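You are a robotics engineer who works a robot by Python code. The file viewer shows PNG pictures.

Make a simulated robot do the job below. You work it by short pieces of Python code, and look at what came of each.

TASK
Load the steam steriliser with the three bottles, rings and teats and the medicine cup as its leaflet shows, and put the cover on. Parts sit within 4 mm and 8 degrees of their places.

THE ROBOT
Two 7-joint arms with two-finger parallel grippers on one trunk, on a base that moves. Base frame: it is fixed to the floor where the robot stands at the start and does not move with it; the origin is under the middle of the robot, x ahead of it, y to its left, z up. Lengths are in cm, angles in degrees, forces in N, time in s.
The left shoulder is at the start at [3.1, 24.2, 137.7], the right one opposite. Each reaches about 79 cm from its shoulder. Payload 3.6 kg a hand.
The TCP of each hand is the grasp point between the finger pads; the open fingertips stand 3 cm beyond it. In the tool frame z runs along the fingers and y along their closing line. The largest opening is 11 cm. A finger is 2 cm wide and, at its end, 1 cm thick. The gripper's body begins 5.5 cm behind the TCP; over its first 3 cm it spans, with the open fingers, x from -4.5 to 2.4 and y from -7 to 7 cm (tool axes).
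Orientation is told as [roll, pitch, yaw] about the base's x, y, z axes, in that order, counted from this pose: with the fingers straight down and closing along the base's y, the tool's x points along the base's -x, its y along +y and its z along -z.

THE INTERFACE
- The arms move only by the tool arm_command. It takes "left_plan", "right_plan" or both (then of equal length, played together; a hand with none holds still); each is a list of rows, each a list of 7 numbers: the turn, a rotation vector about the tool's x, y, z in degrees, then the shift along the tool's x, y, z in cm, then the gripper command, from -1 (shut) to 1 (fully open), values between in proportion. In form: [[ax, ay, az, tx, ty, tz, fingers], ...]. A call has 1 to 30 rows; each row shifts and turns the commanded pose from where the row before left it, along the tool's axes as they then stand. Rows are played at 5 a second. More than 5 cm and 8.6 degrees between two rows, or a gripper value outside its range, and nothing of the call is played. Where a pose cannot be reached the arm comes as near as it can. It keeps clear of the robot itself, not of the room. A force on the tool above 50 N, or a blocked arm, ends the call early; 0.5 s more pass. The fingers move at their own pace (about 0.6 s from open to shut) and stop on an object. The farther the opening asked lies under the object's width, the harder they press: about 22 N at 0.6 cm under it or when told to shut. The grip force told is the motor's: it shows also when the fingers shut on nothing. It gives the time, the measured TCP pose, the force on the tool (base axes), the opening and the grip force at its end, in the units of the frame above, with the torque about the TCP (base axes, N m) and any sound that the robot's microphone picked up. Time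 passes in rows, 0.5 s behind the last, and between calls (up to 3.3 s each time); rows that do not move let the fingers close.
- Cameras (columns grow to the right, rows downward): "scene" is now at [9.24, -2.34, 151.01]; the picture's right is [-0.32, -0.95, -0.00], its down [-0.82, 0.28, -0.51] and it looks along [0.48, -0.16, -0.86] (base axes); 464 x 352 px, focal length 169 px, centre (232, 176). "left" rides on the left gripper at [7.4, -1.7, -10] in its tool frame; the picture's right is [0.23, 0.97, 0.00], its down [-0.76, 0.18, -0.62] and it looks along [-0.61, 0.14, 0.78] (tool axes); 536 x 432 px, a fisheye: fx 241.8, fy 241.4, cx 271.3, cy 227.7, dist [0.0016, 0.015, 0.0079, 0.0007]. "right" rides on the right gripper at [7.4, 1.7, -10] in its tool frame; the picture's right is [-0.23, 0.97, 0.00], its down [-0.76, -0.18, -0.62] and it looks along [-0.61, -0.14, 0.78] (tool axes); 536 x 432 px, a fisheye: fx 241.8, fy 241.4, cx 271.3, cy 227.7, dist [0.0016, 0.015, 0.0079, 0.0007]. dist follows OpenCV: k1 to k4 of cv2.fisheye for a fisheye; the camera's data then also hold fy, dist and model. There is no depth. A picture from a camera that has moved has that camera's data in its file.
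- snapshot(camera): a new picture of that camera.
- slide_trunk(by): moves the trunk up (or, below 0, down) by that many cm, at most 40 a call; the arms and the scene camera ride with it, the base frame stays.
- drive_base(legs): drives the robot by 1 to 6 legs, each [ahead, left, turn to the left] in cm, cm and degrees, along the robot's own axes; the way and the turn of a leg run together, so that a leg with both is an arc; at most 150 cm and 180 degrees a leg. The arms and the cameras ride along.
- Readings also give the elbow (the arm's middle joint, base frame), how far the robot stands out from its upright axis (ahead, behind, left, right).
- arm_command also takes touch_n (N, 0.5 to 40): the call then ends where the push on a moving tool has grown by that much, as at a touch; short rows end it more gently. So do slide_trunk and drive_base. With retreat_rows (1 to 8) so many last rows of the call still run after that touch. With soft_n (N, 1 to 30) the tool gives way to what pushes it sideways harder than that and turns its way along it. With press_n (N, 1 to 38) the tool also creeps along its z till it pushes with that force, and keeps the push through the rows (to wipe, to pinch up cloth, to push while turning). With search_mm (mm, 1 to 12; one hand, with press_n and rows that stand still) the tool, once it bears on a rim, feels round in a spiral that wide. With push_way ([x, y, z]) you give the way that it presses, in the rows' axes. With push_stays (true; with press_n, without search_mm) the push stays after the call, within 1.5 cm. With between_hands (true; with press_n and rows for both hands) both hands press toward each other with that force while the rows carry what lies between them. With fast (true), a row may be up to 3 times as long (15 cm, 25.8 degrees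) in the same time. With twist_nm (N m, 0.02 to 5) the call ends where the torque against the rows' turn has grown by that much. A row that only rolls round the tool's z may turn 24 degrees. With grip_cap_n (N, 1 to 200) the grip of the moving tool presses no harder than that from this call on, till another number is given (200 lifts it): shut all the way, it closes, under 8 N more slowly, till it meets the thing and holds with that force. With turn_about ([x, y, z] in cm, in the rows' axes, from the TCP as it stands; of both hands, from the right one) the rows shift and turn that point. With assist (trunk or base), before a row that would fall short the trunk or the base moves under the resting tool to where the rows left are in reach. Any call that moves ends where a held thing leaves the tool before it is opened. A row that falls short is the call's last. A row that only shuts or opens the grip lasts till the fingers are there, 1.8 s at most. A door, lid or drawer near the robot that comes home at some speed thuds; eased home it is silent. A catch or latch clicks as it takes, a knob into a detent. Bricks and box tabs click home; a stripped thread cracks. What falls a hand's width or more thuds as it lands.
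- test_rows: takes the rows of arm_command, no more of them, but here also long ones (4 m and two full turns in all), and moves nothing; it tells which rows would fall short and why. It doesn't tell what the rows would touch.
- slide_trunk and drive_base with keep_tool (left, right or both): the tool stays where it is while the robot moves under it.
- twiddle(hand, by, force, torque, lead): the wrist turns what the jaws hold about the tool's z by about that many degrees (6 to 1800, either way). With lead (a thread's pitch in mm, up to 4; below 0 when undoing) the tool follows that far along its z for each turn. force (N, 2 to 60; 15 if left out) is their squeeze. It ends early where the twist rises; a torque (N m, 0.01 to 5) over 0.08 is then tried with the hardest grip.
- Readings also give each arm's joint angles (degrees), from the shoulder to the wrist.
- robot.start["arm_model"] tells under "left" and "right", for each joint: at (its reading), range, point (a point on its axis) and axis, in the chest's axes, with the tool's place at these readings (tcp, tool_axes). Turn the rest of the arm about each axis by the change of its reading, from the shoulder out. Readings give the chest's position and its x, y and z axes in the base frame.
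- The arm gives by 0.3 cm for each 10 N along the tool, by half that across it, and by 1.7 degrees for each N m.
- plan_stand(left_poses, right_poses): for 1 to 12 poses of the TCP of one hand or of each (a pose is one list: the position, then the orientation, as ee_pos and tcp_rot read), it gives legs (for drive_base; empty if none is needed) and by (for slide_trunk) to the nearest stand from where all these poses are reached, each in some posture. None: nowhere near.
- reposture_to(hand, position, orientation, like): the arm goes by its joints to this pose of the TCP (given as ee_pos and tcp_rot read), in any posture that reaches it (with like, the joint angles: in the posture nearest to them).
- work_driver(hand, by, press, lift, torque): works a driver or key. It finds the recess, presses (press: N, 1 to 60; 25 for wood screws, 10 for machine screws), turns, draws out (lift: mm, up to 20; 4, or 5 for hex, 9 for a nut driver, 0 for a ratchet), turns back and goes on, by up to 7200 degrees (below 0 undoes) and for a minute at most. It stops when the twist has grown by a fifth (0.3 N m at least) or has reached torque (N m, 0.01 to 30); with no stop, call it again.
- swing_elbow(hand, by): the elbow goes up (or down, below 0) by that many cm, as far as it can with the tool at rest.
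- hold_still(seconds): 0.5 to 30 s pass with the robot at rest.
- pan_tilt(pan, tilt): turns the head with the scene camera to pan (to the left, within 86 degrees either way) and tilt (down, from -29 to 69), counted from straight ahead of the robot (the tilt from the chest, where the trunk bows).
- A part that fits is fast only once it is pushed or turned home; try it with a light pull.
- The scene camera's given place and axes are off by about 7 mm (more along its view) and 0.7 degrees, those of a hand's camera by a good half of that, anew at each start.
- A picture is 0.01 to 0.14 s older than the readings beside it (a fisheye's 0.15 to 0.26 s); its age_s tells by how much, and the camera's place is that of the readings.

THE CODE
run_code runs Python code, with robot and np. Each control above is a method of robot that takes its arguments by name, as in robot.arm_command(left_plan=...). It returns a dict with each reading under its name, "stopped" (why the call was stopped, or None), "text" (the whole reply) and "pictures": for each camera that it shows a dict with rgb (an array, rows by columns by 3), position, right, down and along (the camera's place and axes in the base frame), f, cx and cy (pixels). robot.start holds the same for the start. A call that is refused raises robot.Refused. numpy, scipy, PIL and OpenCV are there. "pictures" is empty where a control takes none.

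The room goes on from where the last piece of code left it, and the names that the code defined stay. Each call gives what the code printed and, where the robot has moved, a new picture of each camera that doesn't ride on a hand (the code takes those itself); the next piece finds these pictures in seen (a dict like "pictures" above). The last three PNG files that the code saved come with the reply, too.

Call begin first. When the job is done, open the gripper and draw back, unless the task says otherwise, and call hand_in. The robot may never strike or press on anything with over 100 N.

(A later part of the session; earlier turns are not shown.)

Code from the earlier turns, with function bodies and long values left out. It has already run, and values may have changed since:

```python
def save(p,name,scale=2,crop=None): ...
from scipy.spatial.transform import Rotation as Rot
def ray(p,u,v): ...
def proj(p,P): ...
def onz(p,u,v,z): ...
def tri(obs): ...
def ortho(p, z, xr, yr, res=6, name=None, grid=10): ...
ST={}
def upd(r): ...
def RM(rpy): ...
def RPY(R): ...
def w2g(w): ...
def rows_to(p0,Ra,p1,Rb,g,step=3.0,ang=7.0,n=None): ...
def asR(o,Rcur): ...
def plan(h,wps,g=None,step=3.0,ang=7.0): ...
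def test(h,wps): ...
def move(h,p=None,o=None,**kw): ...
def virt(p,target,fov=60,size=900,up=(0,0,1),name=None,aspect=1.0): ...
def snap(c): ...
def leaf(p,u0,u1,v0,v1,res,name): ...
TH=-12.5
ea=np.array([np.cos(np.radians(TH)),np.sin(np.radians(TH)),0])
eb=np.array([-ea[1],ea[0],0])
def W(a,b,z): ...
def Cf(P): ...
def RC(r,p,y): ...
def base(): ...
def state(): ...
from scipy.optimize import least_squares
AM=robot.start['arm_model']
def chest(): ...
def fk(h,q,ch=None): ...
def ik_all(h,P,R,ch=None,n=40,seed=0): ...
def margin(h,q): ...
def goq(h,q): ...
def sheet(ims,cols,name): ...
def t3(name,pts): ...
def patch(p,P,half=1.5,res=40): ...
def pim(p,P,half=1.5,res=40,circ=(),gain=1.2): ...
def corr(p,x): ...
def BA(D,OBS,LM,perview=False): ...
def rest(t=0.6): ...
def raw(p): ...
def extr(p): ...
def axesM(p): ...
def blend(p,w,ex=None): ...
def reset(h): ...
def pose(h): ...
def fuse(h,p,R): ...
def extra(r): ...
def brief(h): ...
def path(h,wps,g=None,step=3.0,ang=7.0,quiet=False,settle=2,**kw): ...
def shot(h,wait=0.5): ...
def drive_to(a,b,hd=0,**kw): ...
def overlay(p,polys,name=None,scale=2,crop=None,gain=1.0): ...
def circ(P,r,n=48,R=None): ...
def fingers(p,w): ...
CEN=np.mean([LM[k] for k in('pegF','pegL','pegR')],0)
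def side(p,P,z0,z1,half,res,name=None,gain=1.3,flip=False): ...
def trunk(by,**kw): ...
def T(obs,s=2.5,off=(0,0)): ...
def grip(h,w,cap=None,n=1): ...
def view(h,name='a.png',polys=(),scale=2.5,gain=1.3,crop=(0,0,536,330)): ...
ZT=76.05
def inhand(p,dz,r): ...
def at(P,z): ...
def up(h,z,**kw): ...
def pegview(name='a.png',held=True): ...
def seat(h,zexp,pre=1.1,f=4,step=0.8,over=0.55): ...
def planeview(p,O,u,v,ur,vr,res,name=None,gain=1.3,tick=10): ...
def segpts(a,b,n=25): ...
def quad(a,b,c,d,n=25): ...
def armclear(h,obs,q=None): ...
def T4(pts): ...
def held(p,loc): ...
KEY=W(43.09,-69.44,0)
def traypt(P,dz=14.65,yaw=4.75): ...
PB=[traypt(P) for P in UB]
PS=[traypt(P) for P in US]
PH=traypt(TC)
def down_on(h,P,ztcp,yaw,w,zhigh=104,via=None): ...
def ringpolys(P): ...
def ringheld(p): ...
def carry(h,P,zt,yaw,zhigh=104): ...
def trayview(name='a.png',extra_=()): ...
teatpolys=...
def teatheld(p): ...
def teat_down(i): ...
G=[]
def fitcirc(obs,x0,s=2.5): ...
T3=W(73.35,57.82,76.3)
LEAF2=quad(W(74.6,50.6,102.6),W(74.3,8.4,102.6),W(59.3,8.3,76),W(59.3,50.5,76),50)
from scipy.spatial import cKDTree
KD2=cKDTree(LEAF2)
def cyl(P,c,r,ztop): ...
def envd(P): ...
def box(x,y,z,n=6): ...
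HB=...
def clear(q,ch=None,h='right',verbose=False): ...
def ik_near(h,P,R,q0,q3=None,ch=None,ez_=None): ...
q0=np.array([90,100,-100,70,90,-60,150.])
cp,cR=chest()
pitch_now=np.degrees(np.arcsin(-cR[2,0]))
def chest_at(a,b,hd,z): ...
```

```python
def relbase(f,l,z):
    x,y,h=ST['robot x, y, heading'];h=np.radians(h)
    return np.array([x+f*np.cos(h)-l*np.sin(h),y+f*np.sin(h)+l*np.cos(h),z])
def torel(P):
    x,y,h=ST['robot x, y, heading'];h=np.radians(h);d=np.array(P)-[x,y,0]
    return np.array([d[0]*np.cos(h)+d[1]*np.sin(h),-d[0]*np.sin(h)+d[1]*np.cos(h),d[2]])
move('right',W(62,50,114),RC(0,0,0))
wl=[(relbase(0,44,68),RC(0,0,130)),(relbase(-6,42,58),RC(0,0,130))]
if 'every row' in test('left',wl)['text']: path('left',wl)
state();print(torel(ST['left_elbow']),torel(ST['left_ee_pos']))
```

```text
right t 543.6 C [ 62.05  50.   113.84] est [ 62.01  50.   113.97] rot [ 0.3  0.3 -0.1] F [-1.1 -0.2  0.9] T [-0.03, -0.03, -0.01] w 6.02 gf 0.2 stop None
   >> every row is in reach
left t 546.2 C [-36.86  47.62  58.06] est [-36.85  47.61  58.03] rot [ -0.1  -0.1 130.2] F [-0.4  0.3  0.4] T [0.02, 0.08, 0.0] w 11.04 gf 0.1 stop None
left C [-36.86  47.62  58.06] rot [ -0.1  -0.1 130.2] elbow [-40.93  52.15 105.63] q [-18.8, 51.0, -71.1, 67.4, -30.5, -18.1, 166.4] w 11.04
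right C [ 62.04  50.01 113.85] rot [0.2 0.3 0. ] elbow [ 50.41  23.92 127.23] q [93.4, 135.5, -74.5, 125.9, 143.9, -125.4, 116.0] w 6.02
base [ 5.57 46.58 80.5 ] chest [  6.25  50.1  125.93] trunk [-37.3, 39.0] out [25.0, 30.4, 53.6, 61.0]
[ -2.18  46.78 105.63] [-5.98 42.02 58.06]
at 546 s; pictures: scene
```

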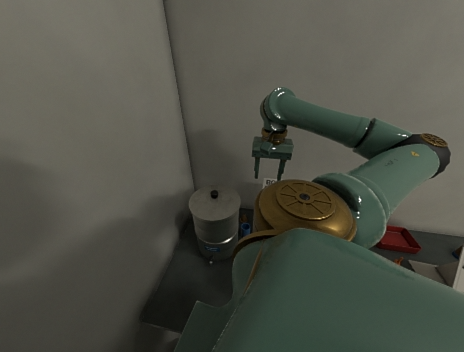

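```python
trunk(11)
drive_to(5.6,46.6,62)
drive_to(9,50.5,62)
r=upd(robot.pan_tilt(pan=-50,tilt=45))
path('right',[(W(70,52,116),RC(0,0,-20)),(at(T3,110),RC(0,0,-45))],g=w2g(3.6));state()
test('right',[(at(T3,106),RC(0,0,-70)),(at(T3,100),RC(0,0,-78)),(at(T3,82.35),None)])
```

```text
left C [-36.85  47.6   69.02] rot [ -0.1  -0.1 130.2] elbow [-40.05  45.   117.08] q [-35.3, 44.4, -39.8, 68.4, 14.2, -15.2, 100.1] w 11.04
right C [ 62.15  50.06 124.96] rot [0.2 0.3 0. ] elbow [ 46.9   29.16 157.51] q [38.5, 146.6, -65.7, 124.8, 142.0, -69.5, 78.0] w 6.02
base [ 5.57 46.58 80.5 ] chest [  5.95  48.06 136.94] trunk [-48.3, 28.0] out [25.0, 30.4, 52.2, 60.5]
base [ 5.85 47.03 61.8 ] stop None out [25.0, 30.6, 52.3, 60.5]
base [ 9.14 50.05 62.2 ] stop None out [25.0, 30.5, 52.2, 60.4]
right t 556.9 C [ 73.42  57.86 109.95] est [ 73.38  57.84 109.97] rot [ -0.2  -0.2 -45.1] F [-0.4 -1.   0.7] T [-0.01, 0.01, -0.02] w 3.75 gf 0.0 stop None
left C [-31.27  64.54  69.14] rot [  0.   -0.1 111.8] elbow [-35.35  62.84 116.57] q [-35.9, 44.7, -39.3, 69.3, 14.0, -15.6, 100.4] w 11.04
right C [ 73.42  57.86 109.95] rot [ -0.2  -0.2 -45.1] elbow [ 60.2   31.91 129.09] q [15.8, 75.5, -14.0, 93.6, 112.1, -111.4, 150.4] w 3.75
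base [ 9.14 50.04 62.2 ] chest [  9.55  51.37 136.64] trunk [-48.3, 28.0] out [43.1, 30.5, 52.4, 61.2]
   >> every row is in reach
at 557 s; pictures: scene
```

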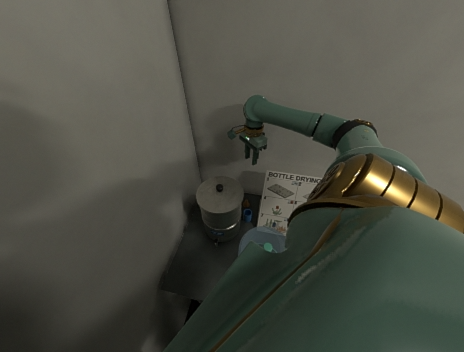

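```python
def swing(h,by):
    r=upd(robot.swing_elbow(hand=h,by=by));extra(r);rest(.5);print('elbow',Cf(ST[h+'_elbow']),ST[h+'_joint angles'])
swing('right',11)
move('right',at(T3,108),RC(0,0,-78))
def cl(): 
    c=clear(np.array(ST['right_joint angles']));print('   ',c,Cf(ST['right_elbow']),ST['right_joint angles']);return c[0][0]
cl()
p=view('right','a.png',teatpolys(T3),gain=1.6)
pim(p,T3,3.5,80,(1.9,),2.0).save('b.png')
```

```text
>> right hand out of reach, approached as far as the arm can: row 1
elbow [ 61.93  32.59 137.55] [104.0, 83.5, -119.8, 93.0, 115.4, -86.2, 141.3]
right t 562.0 C [ 73.39  57.75 107.94] est [ 73.36  57.8  107.98] rot [ -0.2   0.1 -77.9] F [-0.1 -0.  -0.5] T [0.03, -0.02, 0.02] w 3.56 gf 0.0 stop None
    [(1.9, 'body-wall'), (3.6, 'wrist-wall'), (3.8, 'back-wall'), (4.6, 'fing-wall')] [ 61.75  33.3  137.42] [100.7, 82.5, -120.1, 91.6, 114.1, -81.4, 171.9]
at 563 s; pictures: scene, a.png, b.png
```

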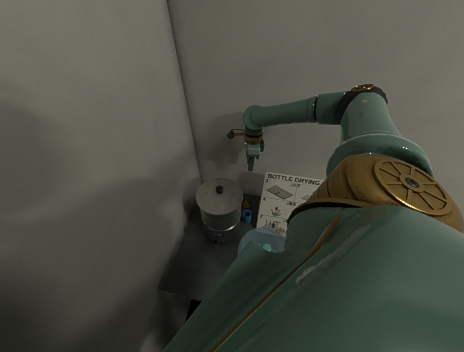

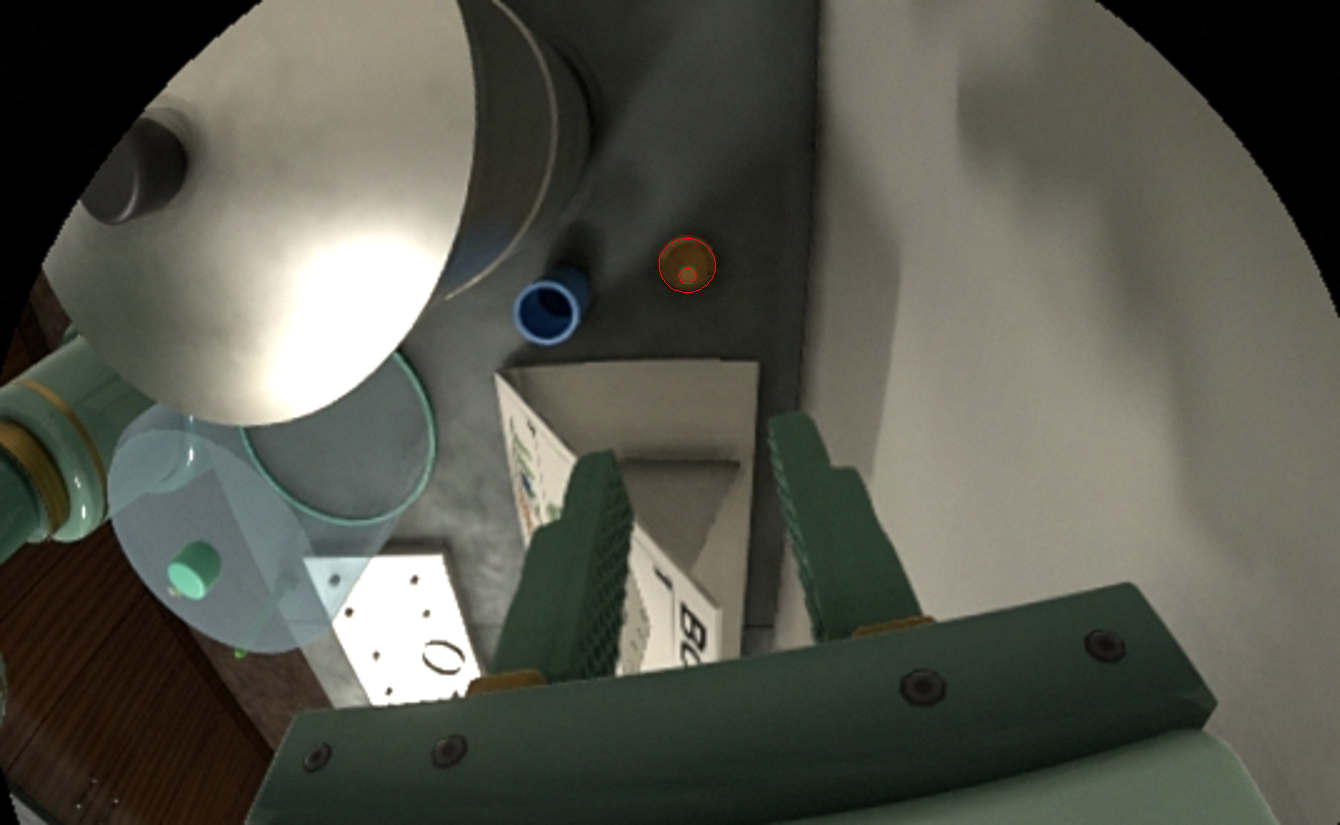

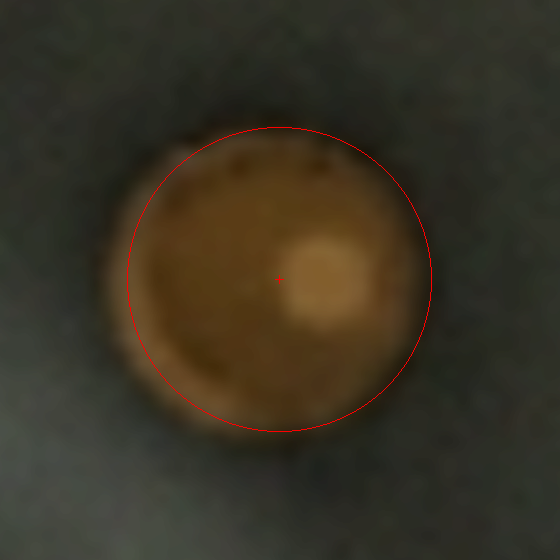

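```python
T3=W(73.33,57.96,76.3)
for z in(105,102,99,96,93,90,87):
    move('right',at(T3,z),RC(0,0,-78),touch_n=3,step=1.0)
    if ST['stopped'] or cl()<1.5: break
p=view('right','a.png',teatpolys(T3),gain=1.6)
pim(p,T3,3.5,80,(1.9,),2.0).save('b.png')
```

```text
right t 564.3 C [ 73.41  57.86 105.01] est [ 73.35  57.93 105.  ] rot [ -0.3   0.1 -77.8] F [ 0.1 -0.4 -0.5] T [0.03, 0.03, -0.03] w 3.56 gf 0.1 stop None
    [(2.0, 'body-wall'), (3.6, 'wrist-wall'), (3.9, 'back-wall'), (4.7, 'fing-wall')] [ 62.12  34.57 137.05] [96.2, 80.1, -121.2, 89.3, 112.2, -74.5, 169.3]
right t 566.1 C [ 73.4   57.97 101.95] est [ 73.34  57.96 101.99] rot [  0.2   0.2 -77.8] F [-0.1 -0.5 -1. ] T [0.04, 0.0, 0.0] w 3.56 gf 0.1 stop None
    [(2.0, 'body-wall'), (3.8, 'wrist-wall'), (3.9, 'back-wall'), (4.7, 'fing-wall')] [ 62.55  35.53 136.33] [91.5, 77.5, -122.0, 86.6, 110.3, -67.7, 167.1]
right t 567.9 C [73.29 57.88 99.14] est [73.32 57.94 99.03] rot [  0.2   0.2 -77.8] F [-0.8 -0.7 -0.4] T [-0.01, 0.05, -0.01] w 3.56 gf 0.0 stop None
    [(1.9, 'body-wall'), (3.5, 'body-urn'), (3.7, 'wrist-wall'), (3.8, 'back-wall')] [ 62.61  37.3  135.4 ] [87.5, 74.1, -124.1, 82.8, 110.1, -60.6, 164.1]
right t 569.8 C [73.38 57.82 96.06] est [73.34 57.93 96.01] rot [  0.4   0.  -78.2] F [ 0.7 -0.9  0.5] T [0.0, -0.02, -0.02] w 3.56 gf 0.0 stop None
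    [(2.0, 'body-wall'), (2.2, 'body-urn'), (2.9, 'back-leaf'), (3.7, 'wrist-wall')] [ 62.81  38.99 134.3 ] [82.0, 70.5, -124.0, 78.3, 110.8, -54.8, 161.4]
right t 571.6 C [73.53 57.82 93.07] est [73.37 57.93 93.01] rot [  0.4   0.1 -78.2] F [ 0.9  0.2 -0.1] T [0.0, 0.01, 0.0] w 3.56 gf 0.0 stop None
    [(1.9, 'body-wall'), (2.2, 'body-urn'), (2.7, 'back-leaf'), (3.1, 'cam-urn')] [ 62.7   40.8  132.75] [76.5, 66.7, -123.2, 73.0, 112.5, -50.0, 157.7]
right t 573.4 C [73.41 58.03 89.96] est [73.35 57.97 89.99] rot [  0.4   0.1 -78.2] F [-0.3 -0.1 -0.8] T [0.01, 0.0, 0.03] w 3.56 gf 0.1 stop None
    [(1.8, 'body-wall'), (2.3, 'back-leaf'), (2.3, 'body-urn'), (2.9, 'cam-urn')] [ 61.92  42.72 130.86] [71.8, 62.1, -124.4, 66.6, 116.5, -45.0, 152.7]
right t 575.2 C [73.41 57.97 86.97] est [73.35 57.96 86.99] rot [ -0.3   0.2 -78.3] F [ 0.5 -0.1 -0.6] T [-0.01, -0.04, 0.0] w 3.56 gf 0.0 stop None
    [(1.8, 'body-wall'), (2.3, 'back-leaf'), (2.3, 'body-urn'), (3.0, 'cam-urn')] [ 61.58  44.05 128.43] [65.1, 57.8, -121.3, 58.9, 121.2, -43.3, 146.9]
at 576 s; pictures: scene, a.png, b.png
```

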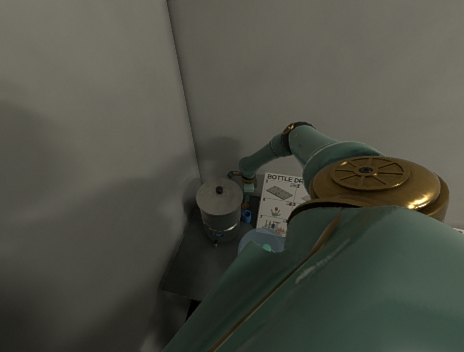

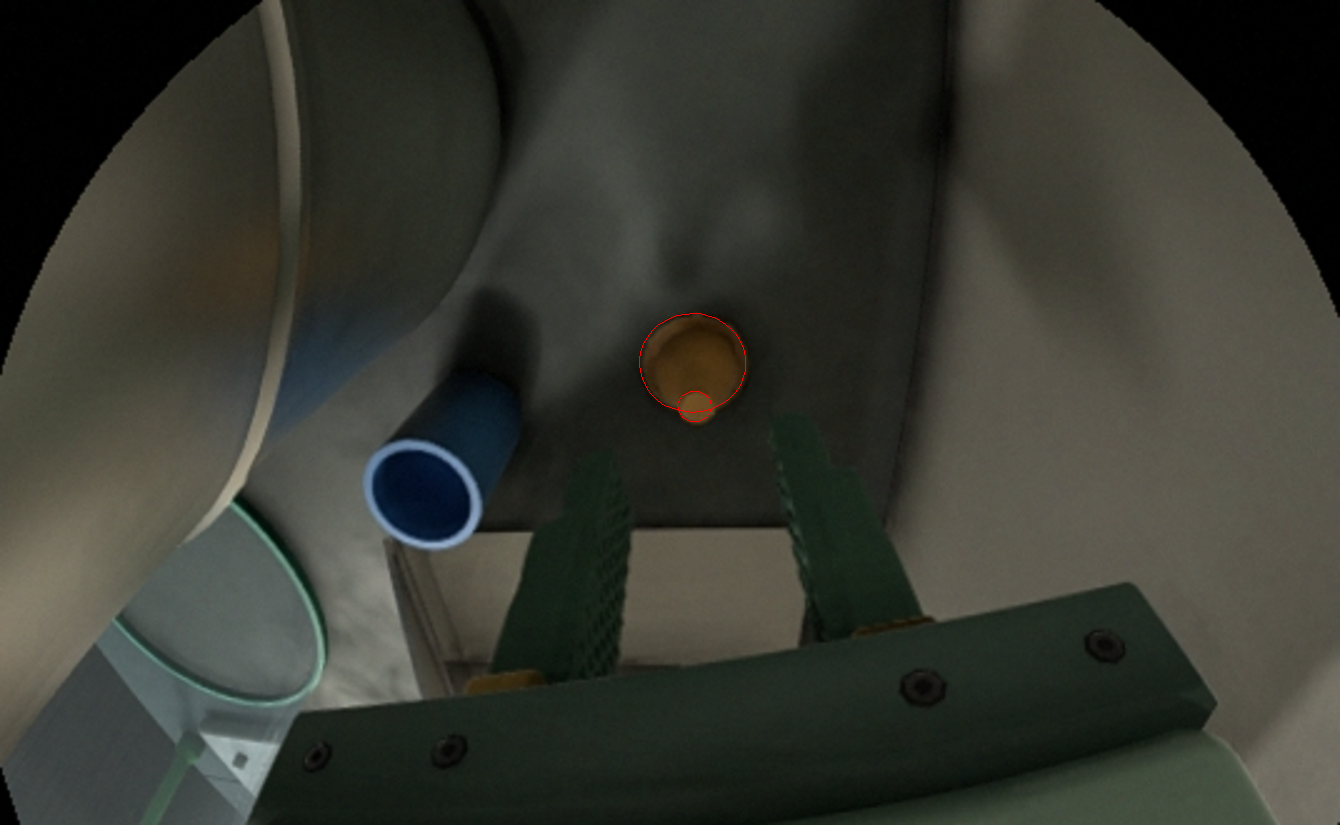

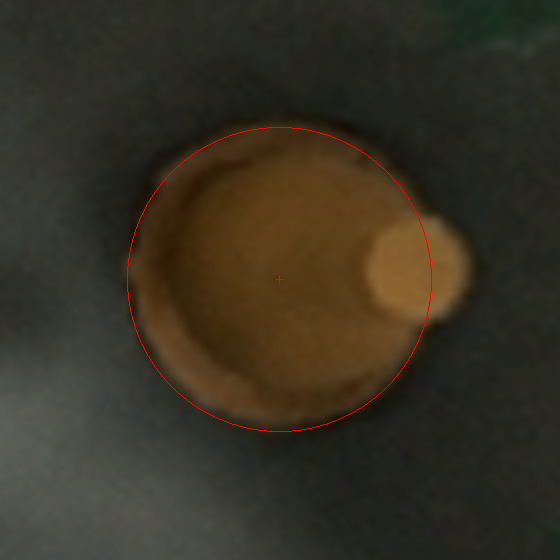

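```python
T3=W(73.39,57.95,76.3)
for z in(84.5,82.35):
    move('right',at(T3,z),RC(0,0,-78),touch_n=3,step=0.7)
    if ST['stopped'] or cl()<1.5: break
p=view('right','b.png',teatpolys(T3),4,2.0,(160,90,400,280))
```

```text
right t 577.3 C [73.37 58.01 84.48] est [73.39 57.96 84.5 ] rot [ -0.3   0.1 -78.3] F [-0.4  0.1 -0.4] T [0.0, -0.02, 0.0] w 3.56 gf 0.1 stop None
    [(1.7, 'body-wall'), (2.3, 'body-urn'), (2.5, 'back-leaf'), (3.0, 'cam-urn')] [ 60.58  44.96 125.9 ] [59.2, 53.7, -117.9, 51.1, 125.3, -42.5, 141.4]
right t 578.8 C [73.3  57.86 82.27] est [73.37 57.93 82.33] rot [ -0.3   0.1 -78.2] F [0.9 0.6 0.6] T [0.0, 0.02, 0.01] w 3.56 gf 0.1 stop None
    [(1.8, 'body-wall'), (2.4, 'body-urn'), (2.7, 'wrist-leaf'), (3.0, 'back-leaf')] [ 58.83  46.39 123.51] [54.0, 49.7, -114.3, 43.1, 129.1, -43.0, 136.3]
at 579 s; pictures: scene, b.png
```

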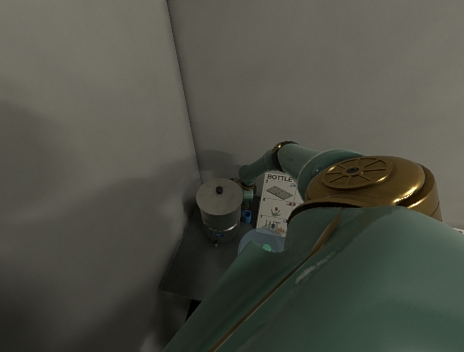

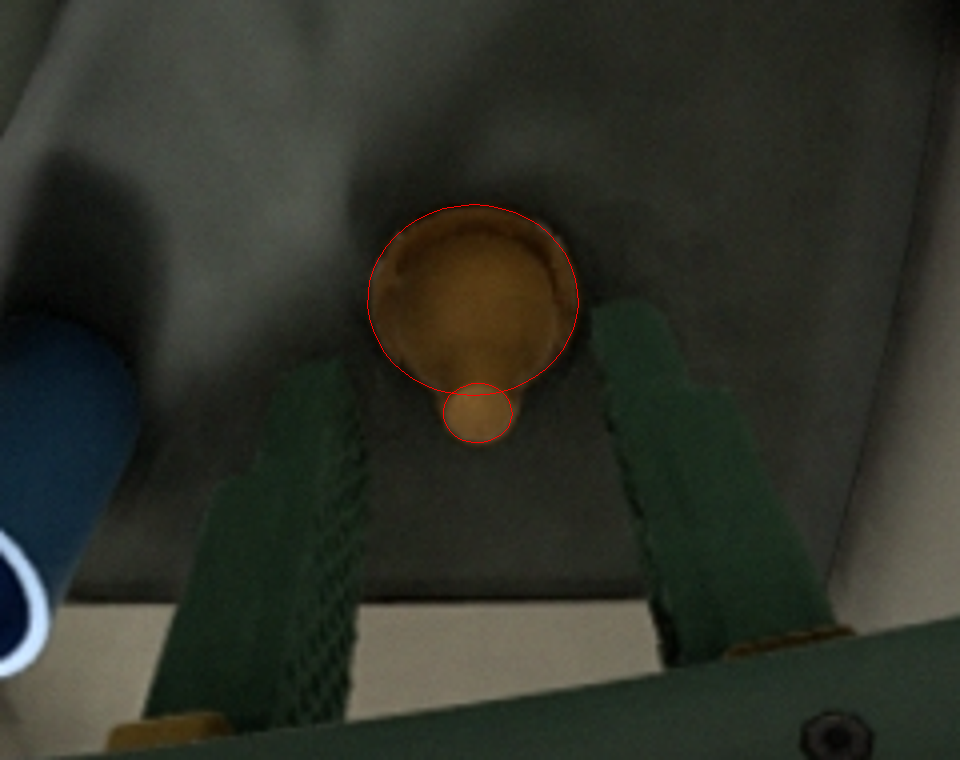

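```python
grip('right',0,cap=8)
ok=True
for z,yw in[(84.5,-78),(87,-78),(90,-78),(93,-77),(96,-76),(99,-72),(103,-66),(108,-55),(114,-45)]:
    r=move('right',at(T3,z),RC(0,0,yw),touch_n=3,step=1.0)
    if ST['stopped'] or 'out of reach' in r['text'] or cl()<1.2: ok=False;break
p=shot('right');overlay(p,teatheld(p),'a.png',2.5,(0,0,536,330),1.5);
```

```text
right t 582.1 C [73.31 57.87 82.31] est [73.37 57.93 82.33] rot [  0.    0.  -77.7] F [-1. -0.  3.] T [-0.04, 0.06, 0.0] w 1.21 gf 7.1 stop None
right t 583.5 C [73.51 57.89 84.39] est [73.41 57.94 84.48] rot [  0.1   0.  -77.7] F [ 0.5 -0.4 -0.2] T [0.01, 0.0, -0.01] w 1.22 gf 6.8 stop None
    [(1.8, 'body-wall'), (2.3, 'body-urn'), (2.4, 'back-leaf'), (2.8, 'cam-urn')] [ 60.37  45.07 125.88] [58.8, 53.8, -116.9, 51.1, 124.0, -42.5, 141.6]
right t 585.1 C [73.45 57.93 86.95] est [73.4  57.95 86.99] rot [  0.1   0.  -77.7] F [ 0.1  0.1 -0.7] T [0.01, 0.0, -0.01] w 1.21 gf 7.5 stop None
    [(1.9, 'body-wall'), (2.2, 'body-urn'), (2.3, 'back-leaf'), (2.8, 'cam-urn')] [ 61.53  44.39 128.45] [66.7, 57.8, -123.7, 59.6, 121.6, -42.2, 146.5]
right t 587.0 C [73.44 58.14 90.04] est [73.4  57.99 90.01] rot [  0.1   0.  -77.7] F [-0.1  0.7 -0.7] T [0.0, 0.01, 0.01] w 1.21 gf 7.2 stop None
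    [(1.9, 'body-wall'), (2.2, 'body-urn'), (2.4, 'back-leaf'), (2.8, 'cam-urn')] [ 62.43  42.92 131.13] [72.8, 62.1, -125.4, 66.8, 117.1, -45.2, 152.1]
right t 588.8 C [73.36 58.14 92.99] est [73.38 57.99 93.  ] rot [  0.2  -0.4 -77.3] F [ 0.2 -0.8  0.4] T [0.01, 0.04, 0.02] w 1.21 gf 7.3 stop None
    [(2.0, 'body-wall'), (2.1, 'body-urn'), (2.7, 'cam-urn'), (2.8, 'back-leaf')] [ 62.7   41.45 132.85] [78.6, 66.0, -126.3, 73.2, 113.3, -49.7, 157.0]
right t 590.7 C [73.32 58.06 95.94] est [73.38 57.97 95.99] rot [ -0.3  -0.4 -76.3] F [ 0.3 -0.5 -0.3] T [0.01, 0.03, 0.0] w 1.21 gf 7.2 stop None
    [(1.7, 'body-wall'), (2.4, 'body-urn'), (3.0, 'back-leaf'), (3.4, 'wrist-wall')] [ 62.68  39.25 133.99] [82.6, 70.5, -123.7, 78.2, 111.6, -56.6, 159.6]
right t 592.5 C [73.39 57.96 99.04] est [73.39 57.95 99.01] rot [ -0.1  -0.1 -71.9] F [ 0.4  0.4 -0.5] T [-0.02, -0.04, 0.01] w 1.21 gf 8.0 stop None
    [(1.7, 'body-wall'), (3.3, 'back-wall'), (3.4, 'wrist-wall'), (3.8, 'back-leaf')] [ 62.73  37.31 135.2 ] [86.7, 74.4, -122.2, 82.8, 110.7, -62.3, 158.5]
right t 594.6 C [ 73.38  57.87 102.96] est [ 73.39  57.93 102.99] rot [  0.    0.  -65.8] F [-0.2 -1.5 -0.7] T [-0.01, 0.0, -0.01] w 1.21 gf 7.3 stop None
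    [(1.6, 'body-wall'), (2.9, 'back-wall'), (3.4, 'wrist-wall'), (4.4, 'fing-wall')] [ 62.41  34.89 136.26] [91.6, 78.6, -119.5, 87.4, 111.1, -71.0, 156.0]
right t 597.2 C [ 73.45  57.88 108.07] est [ 73.4   57.94 108.01] rot [  0.2  -0.1 -55. ] F [-0.3 -1.2 -0.3] T [0.02, 0.03, 0.01] w 1.21 gf 7.5 stop None
    [(1.9, 'body-wall'), (2.7, 'back-wall'), (3.6, 'wrist-wall'), (4.6, 'fing-wall')] [ 62.17  33.15 136.89] [96.8, 82.7, -115.3, 92.1, 113.3, -82.6, 150.3]
right t 600.2 C [ 73.41  57.94 114.04] est [ 73.39  57.95 114.01] rot [ -0.1  -0.1 -44.9] F [0.9 0.9 0.7] T [-0.01, 0.02, -0.02] w 1.21 gf 7.5 stop None
    [(2.2, 'body-wall'), (2.4, 'back-wall'), (3.5, 'wrist-wall'), (4.7, 'flange-wall')] [ 61.52  31.95 137.73] [102.1, 85.3, -109.6, 94.7, 119.4, -96.8, 145.7]
at 601 s; pictures: scene, a.png
```

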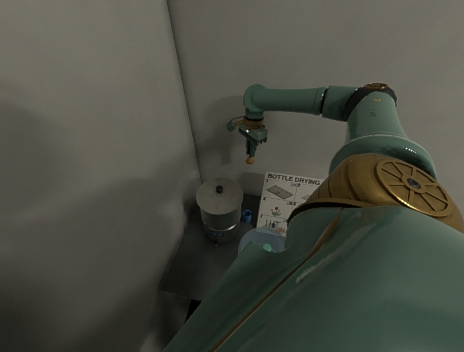

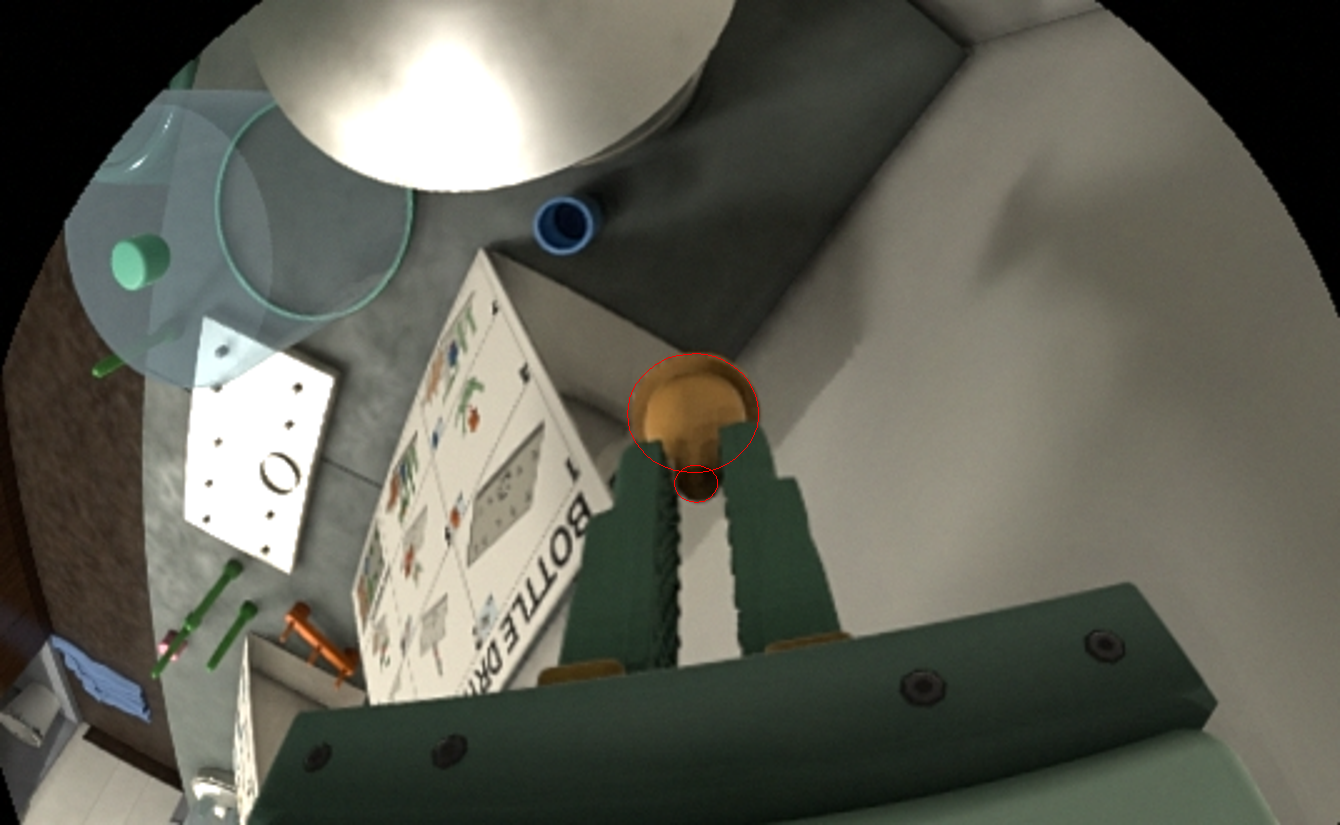

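```python
drive_to(-6,46,62)
drive_to(-6,8,62)
move('right',relbase(38,-30,114),RC(0,0,50),step=2.5)
drive_to(-6,8,0)
drive_to(-5,-42,0)
state()
r=upd(robot.pan_tilt(pan=-20,tilt=50))
```

```text
base [-6.33 46.41 61.7 ] stop None out [43.1, 30.4, 51.8, 61.6]
base [-6.07  8.14 62.2 ] stop None out [43.2, 31.2, 51.8, 61.6]
right t 610.4 C [ 38.22  27.59 113.98] est [ 38.21  27.68 113.99] rot [ 0.2  0.  50. ] F [0.7 0.2 0.2] T [-0.01, -0.03, -0.03] w 1.21 gf 7.4 stop None
base [-6.29  7.71 -0.4 ] stop None out [43.7, 28.0, 52.1, 57.9]
base [ -4.92 -41.87  -0.7 ] stop None out [43.7, 28.0, 52.0, 58.0]
left C [-10.83   0.16  69.04] rot [-0.1  0.1 49. ] elbow [-13.64   2.59 116.99] q [-34.8, 44.0, -40.1, 67.4, 14.7, -14.8, 99.2] w 11.04
right C [ 32.85 -72.36 114.06] rot [  0.2   0.  -12.8] elbow [ 13.74 -92.95 137.26] q [95.8, 64.3, -102.9, 118.4, 116.6, -97.1, 95.7] w 1.21
base [ -4.92 -41.85  -0.7 ] chest [ -3.89 -42.28 137.25] trunk [-48.6, 27.7] out [43.7, 28.0, 52.0, 58.0]
at 620 s; pictures: scene
```

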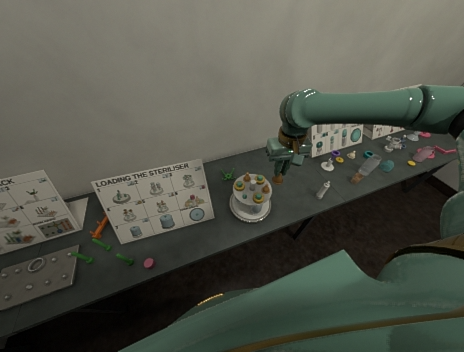

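```python
up('right',119,quiet=True);trunk(-11)
path('right',[(at(PS[0],106),RC(0,0,0))],step=2);move('right',at(PS[0],99.8),step=1.2)
p=shot('right');overlay(p,teatheld(p)+PB+PS+[PH,circ(at(PS[0],91.1),.95),circ(at(KEY,91.1),8.6),circ(at(CEN,79.3),10.3)],'a.png',2.5,(0,0,536,330),1.3);
sheet([pim(p,P,1.6,60,(0.95,) if j<3 else (1.1,)) for j,P in enumerate(PB+[PH])],7,'b.png')
```

```text
left C [-10.82   0.18  58.08] rot [-0.1  0.1 49. ] elbow [-15.     0.22 105.69] q [-38.3, 37.3, -25.4, 66.1, 31.5, -14.9, 70.0] w 11.04
right C [ 32.89 -72.21 107.9 ] rot [ -0.1   0.1 -12.7] elbow [ 14.06 -94.21 126.86] q [97.7, 67.6, -91.4, 123.4, 127.1, -110.0, 103.4] w 1.21
base [ -4.93 -41.85  -0.7 ] chest [ -1.98 -42.1  126.25] trunk [-37.6, 38.7] out [43.8, 28.0, 49.5, 58.4]
right t 625.1 C [ 40.23 -64.43 106.18] est [ 40.24 -64.43 106.09] rot [ 0.1 -0.3 -0.2] F [-1.   0.5  0.9] T [0.03, 0.0, 0.03] w 1.21 gf 7.2 stop None
right t 627.0 C [ 40.32 -64.43  99.74] est [ 40.28 -64.44  99.78] rot [ 0.1 -0.3 -0.2] F [1.2 0.6 0.6] T [0.01, 0.03, 0.01] w 1.21 gf 7.6 stop None
at 627 s; pictures: scene, a.png, b.png
```

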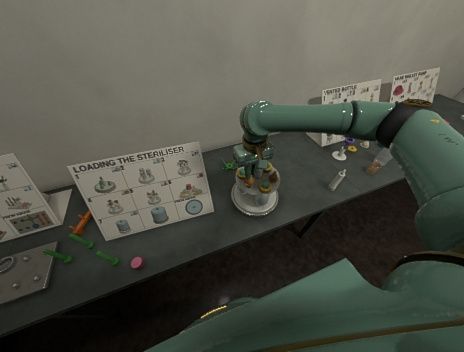

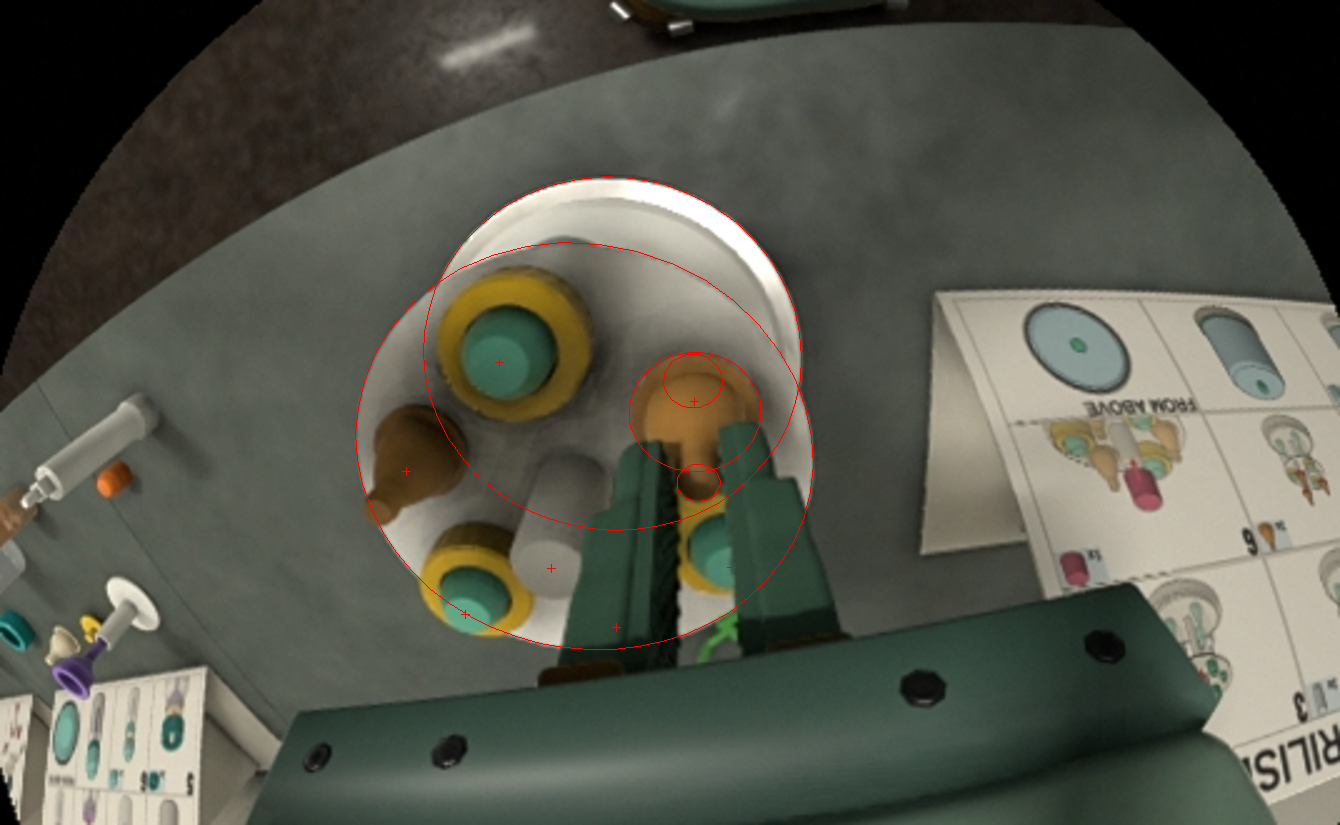

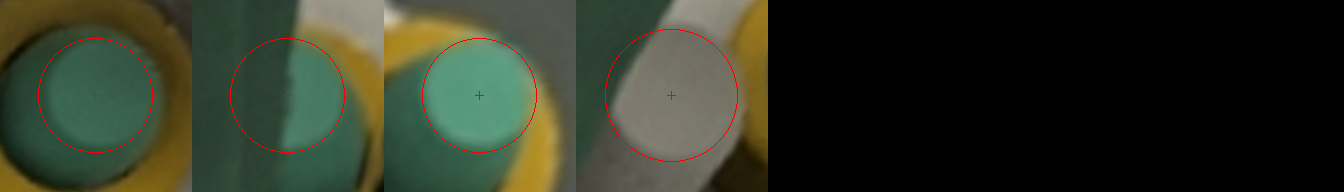

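```python
if teat_down(0):
    grip('right',3.0);up('right',100,step=1);up('right',105)
    move('right',W(46,-69.4,105),RC(0,0,0))
    p=trayview('a.png',[circ(at(PS[i],91.35),1.9) for i in(0,1,2)]+[circ(at(PS[i],95.3),.5) for i in(0,1,2)])
    move('right',W(33,-62,106),RC(0,0,30))
    drive_to(-5,-6)
    CUP=W(32.56,-20.0,79.0)
    wp=[(at(CUP,100),RC(0,0,60)),(at(CUP,80),None)]
    if 'every row' in test('right',wp)['text']:
        down_on('right',CUP,80.0,60,5.4,zhigh=100)
        p=view('right','b.png',[circ(CUP,1.72),circ(at(CUP,76.05),1.85)],3,1.4,(120,60,450,300))
```

```text
right t 629.8 C [ 40.12 -64.63  97.45] est [ 40.22 -64.52  97.47] rot [ 0.1 -0.3 -0.2] F [-0.4 -0.2  0.6] T [0.0, 0.01, 0.0] w 1.21 gf 7.2 stop None
right t 630.8 C [ 40.15 -64.63  97.43] est [ 40.22 -64.52  97.47] rot [ 0.1 -0.3 -0.2] F [ 0.2 -0.9 -0.4] T [0.01, 0.01, -0.01] w 3.04 gf 0.1 stop None
right t 631.9 C [ 40.25 -64.78  99.91] est [ 40.23 -64.57  99.98] rot [ 0.1 -0.3 -0.2] F [-0.7  0.3  0.3] T [0.0, -0.01, 0.01] w 3.04 gf 0.0 stop None
right t 632.8 C [ 40.35 -64.62 104.99] est [ 40.25 -64.58 105.  ] rot [ 0.1 -0.3 -0.2] F [ 0.6 -0.1  0.3] T [-0.01, 0.04, -0.01] w 3.04 gf 0.1 stop None
right t 634.0 C [ 46.02 -69.36 105.03] est [ 46.   -69.39 105.01] rot [0.2 0.  0.2] F [-0.1 -0.  -0.1] T [0.03, -0.01, -0.02] w 3.04 gf 0.1 stop None
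right t 636.0 C [ 33.03 -62.01 106.06] est [ 33.01 -62.   106.01] rot [-0.2 -0.1 30.1] F [0.3 1.5 0.7] T [-0.03, 0.03, -0.01] w 3.04 gf 0.1 stop None
base [-5.62 -5.97 -0.1 ] stop None out [43.8, 27.8, 49.5, 52.6]
   >> every row is in reach
right t 646.1 C [ 32.62 -19.94  80.21] est [ 32.57 -19.99  80.05] rot [-0.1  0.1 60.1] F [-0.4  0.6  0.4] T [0.01, 0.0, 0.03] w 5.41 gf 0.0 stop None
at 647 s; pictures: scene, a.png, b.png
```

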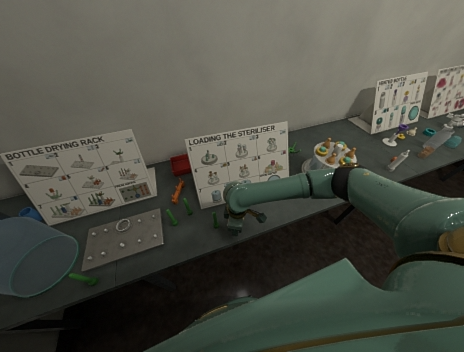

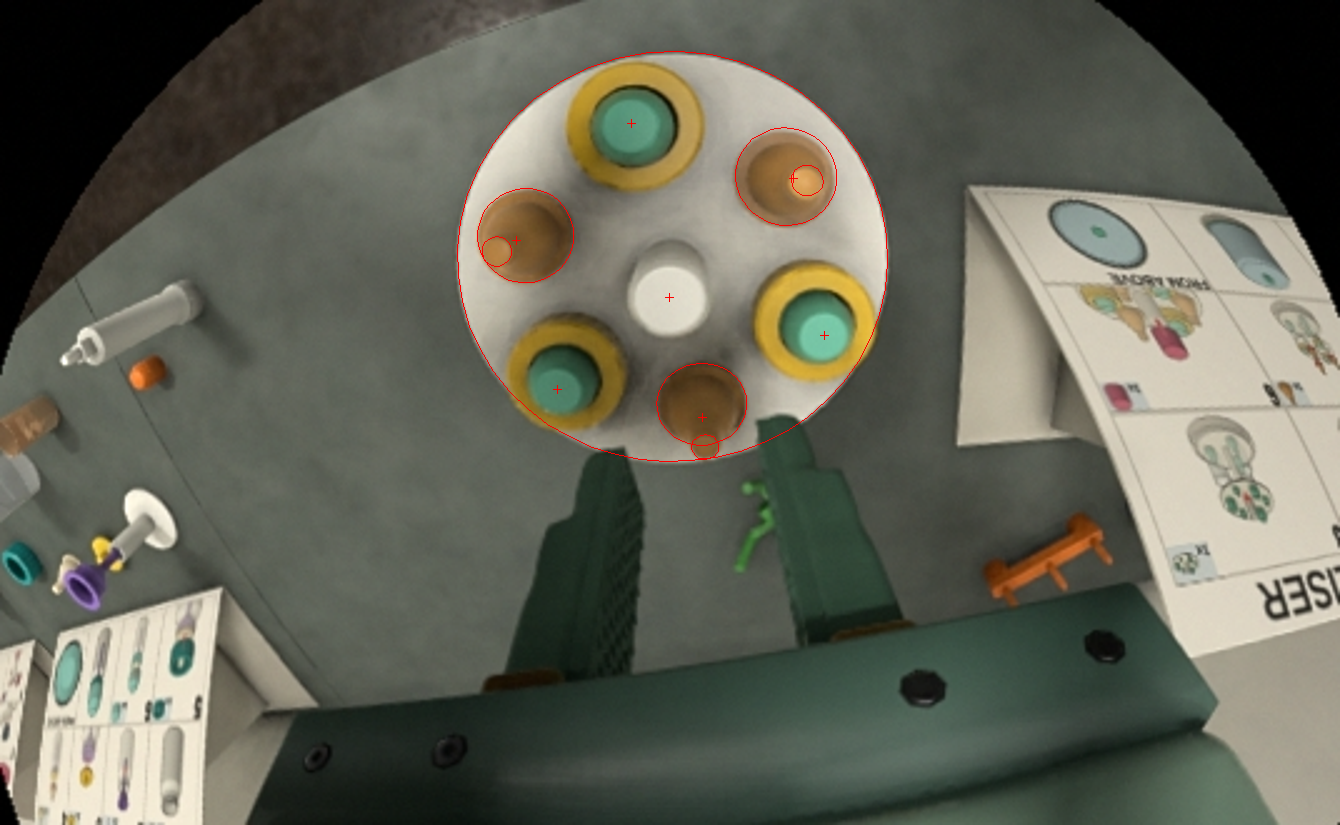

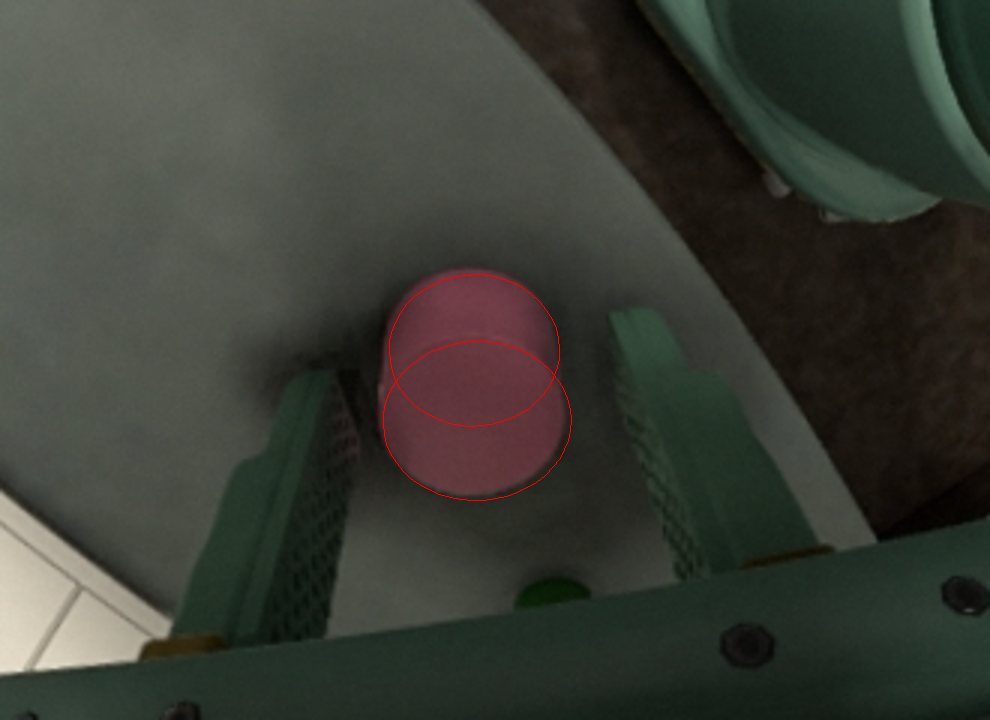

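```python
p_,R_=pose('right');move('right',at(p_-0.1*R_[:,1]+0.08*R_[:,0],80.0),quiet=True)
grip('right',0,cap=10)
up('right',83,step=1,quiet=True);up('right',105,step=2.5)
drive_to(-5,-42)
def cupheld(p): return [inhand(p,1.0,1.72),inhand(p,3.95,1.85)]
PHc=at(KEY,96.0)+0.02*ea-0.04*eb
path('right',[(at(PHc,105),RC(0,0,0))],step=2);move('right',at(PHc,101),step=1.2)
p=shot('right');overlay(p,cupheld(p)+PB+[circ(PHc,1.1),circ(at(PHc,91.1),1.3),circ(at(KEY,91.1),8.6)],'a.png',2.5,(0,0,536,330),1.3);
```

```text
right t 649.4 C [ 32.51 -20.    80.17] est [ 32.6  -20.08  80.03] rot [-0.1  0.1 60.1] F [ 0.4 -0.2  1.2] T [-0.02, -0.01, 0.01] w 3.44 gf 8.1 stop None
right t 652.9 C [ 32.56 -20.07 105.01] est [ 32.58 -20.08 105.  ] rot [-0.1  0.2 60.1] F [ 0.2 -0.4 -0.1] T [0.0, 0.03, -0.04] w 3.44 gf 8.2 stop None
base [ -4.64 -41.67   0.2 ] stop None out [44.0, 28.1, 49.5, 48.5]
right t 658.7 C [ 43.09 -69.45 105.04] est [ 43.1  -69.46 105.02] rot [ 0.2  0.1 -0.3] F [0.2 0.4 0. ] T [0.0, -0.02, -0.02] w 3.44 gf 8.2 stop None
right t 659.9 C [ 42.97 -69.33 101.05] est [ 43.06 -69.43 101.02] rot [ 0.1  0.1 -0.3] F [-0.7 -0.4 -0.1] T [-0.01, -0.02, -0.03] w 3.44 gf 8.5 stop None
at 660 s; pictures: scene, a.png
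```

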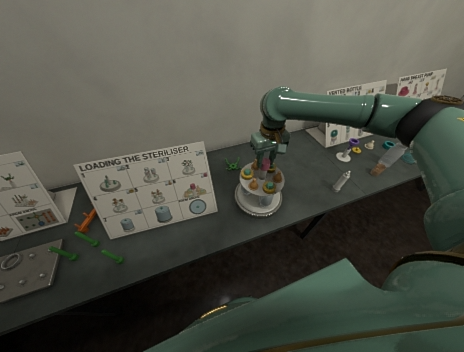

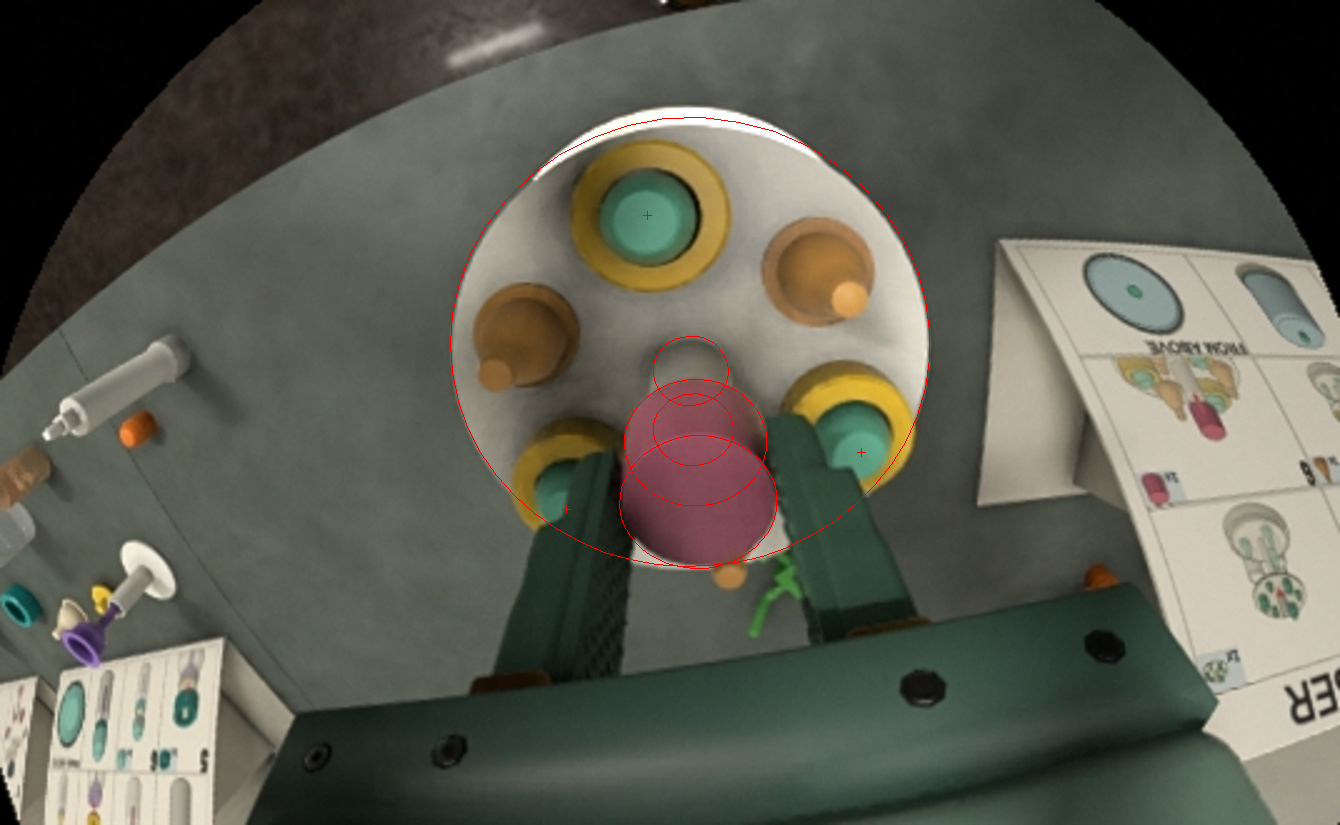

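```python
PHc=PHc+0.07*ea
move('right',at(PHc,98.2),touch_n=2.5,step=0.35,settle=0)
if not ST['stopped']: move('right',at(PHc,96.7),touch_n=3,step=0.15)
p=shot('right');brief('right');overlay(p,cupheld(p)+PB+[circ(at(PHc,91.1),1.3),circ(at(KEY,91.1),8.6)],'a.png',2.5,(0,0,536,330),1.3);
```

```text
right t 662.6 C [ 43.22 -69.55  98.22] est [ 43.19 -69.5   98.2 ] rot [ 0.1  0.1 -0.3] F [ 0.6  1.1 -0.1] T [0.01, -0.01, -0.04] w 3.44 gf 7.9 stop None
   >> stopped in row 9 (right hand): the force on the tool changed by as much as was asked; the commanded pose now lies on the row's line, as far along as the tool got
right t 664.9 C [ 43.13 -69.51  97.43] est [ 43.13 -69.51  97.43] rot [ 0.1  0.1 -0.3] F [-0.8  0.   1.3] T [-0.01, 0.0, 0.02] w 3.44 gf 8.1 stop stopped in row 9 (right hand): the force on the tool changed by as much as was asked; the commanded pose now lies on the row's line, as far along as the tool got
right t 665.4 C [ 43.07 -69.63  97.55] est [ 43.13 -69.51  97.43] rot [ 0.1  0.1 -0.3] F [0.6 0.4 1.5] T [-0.02, -0.03, 0.03] w 3.44 gf 8.5 stop None
at 665 s; pictures: scene, a.png
```

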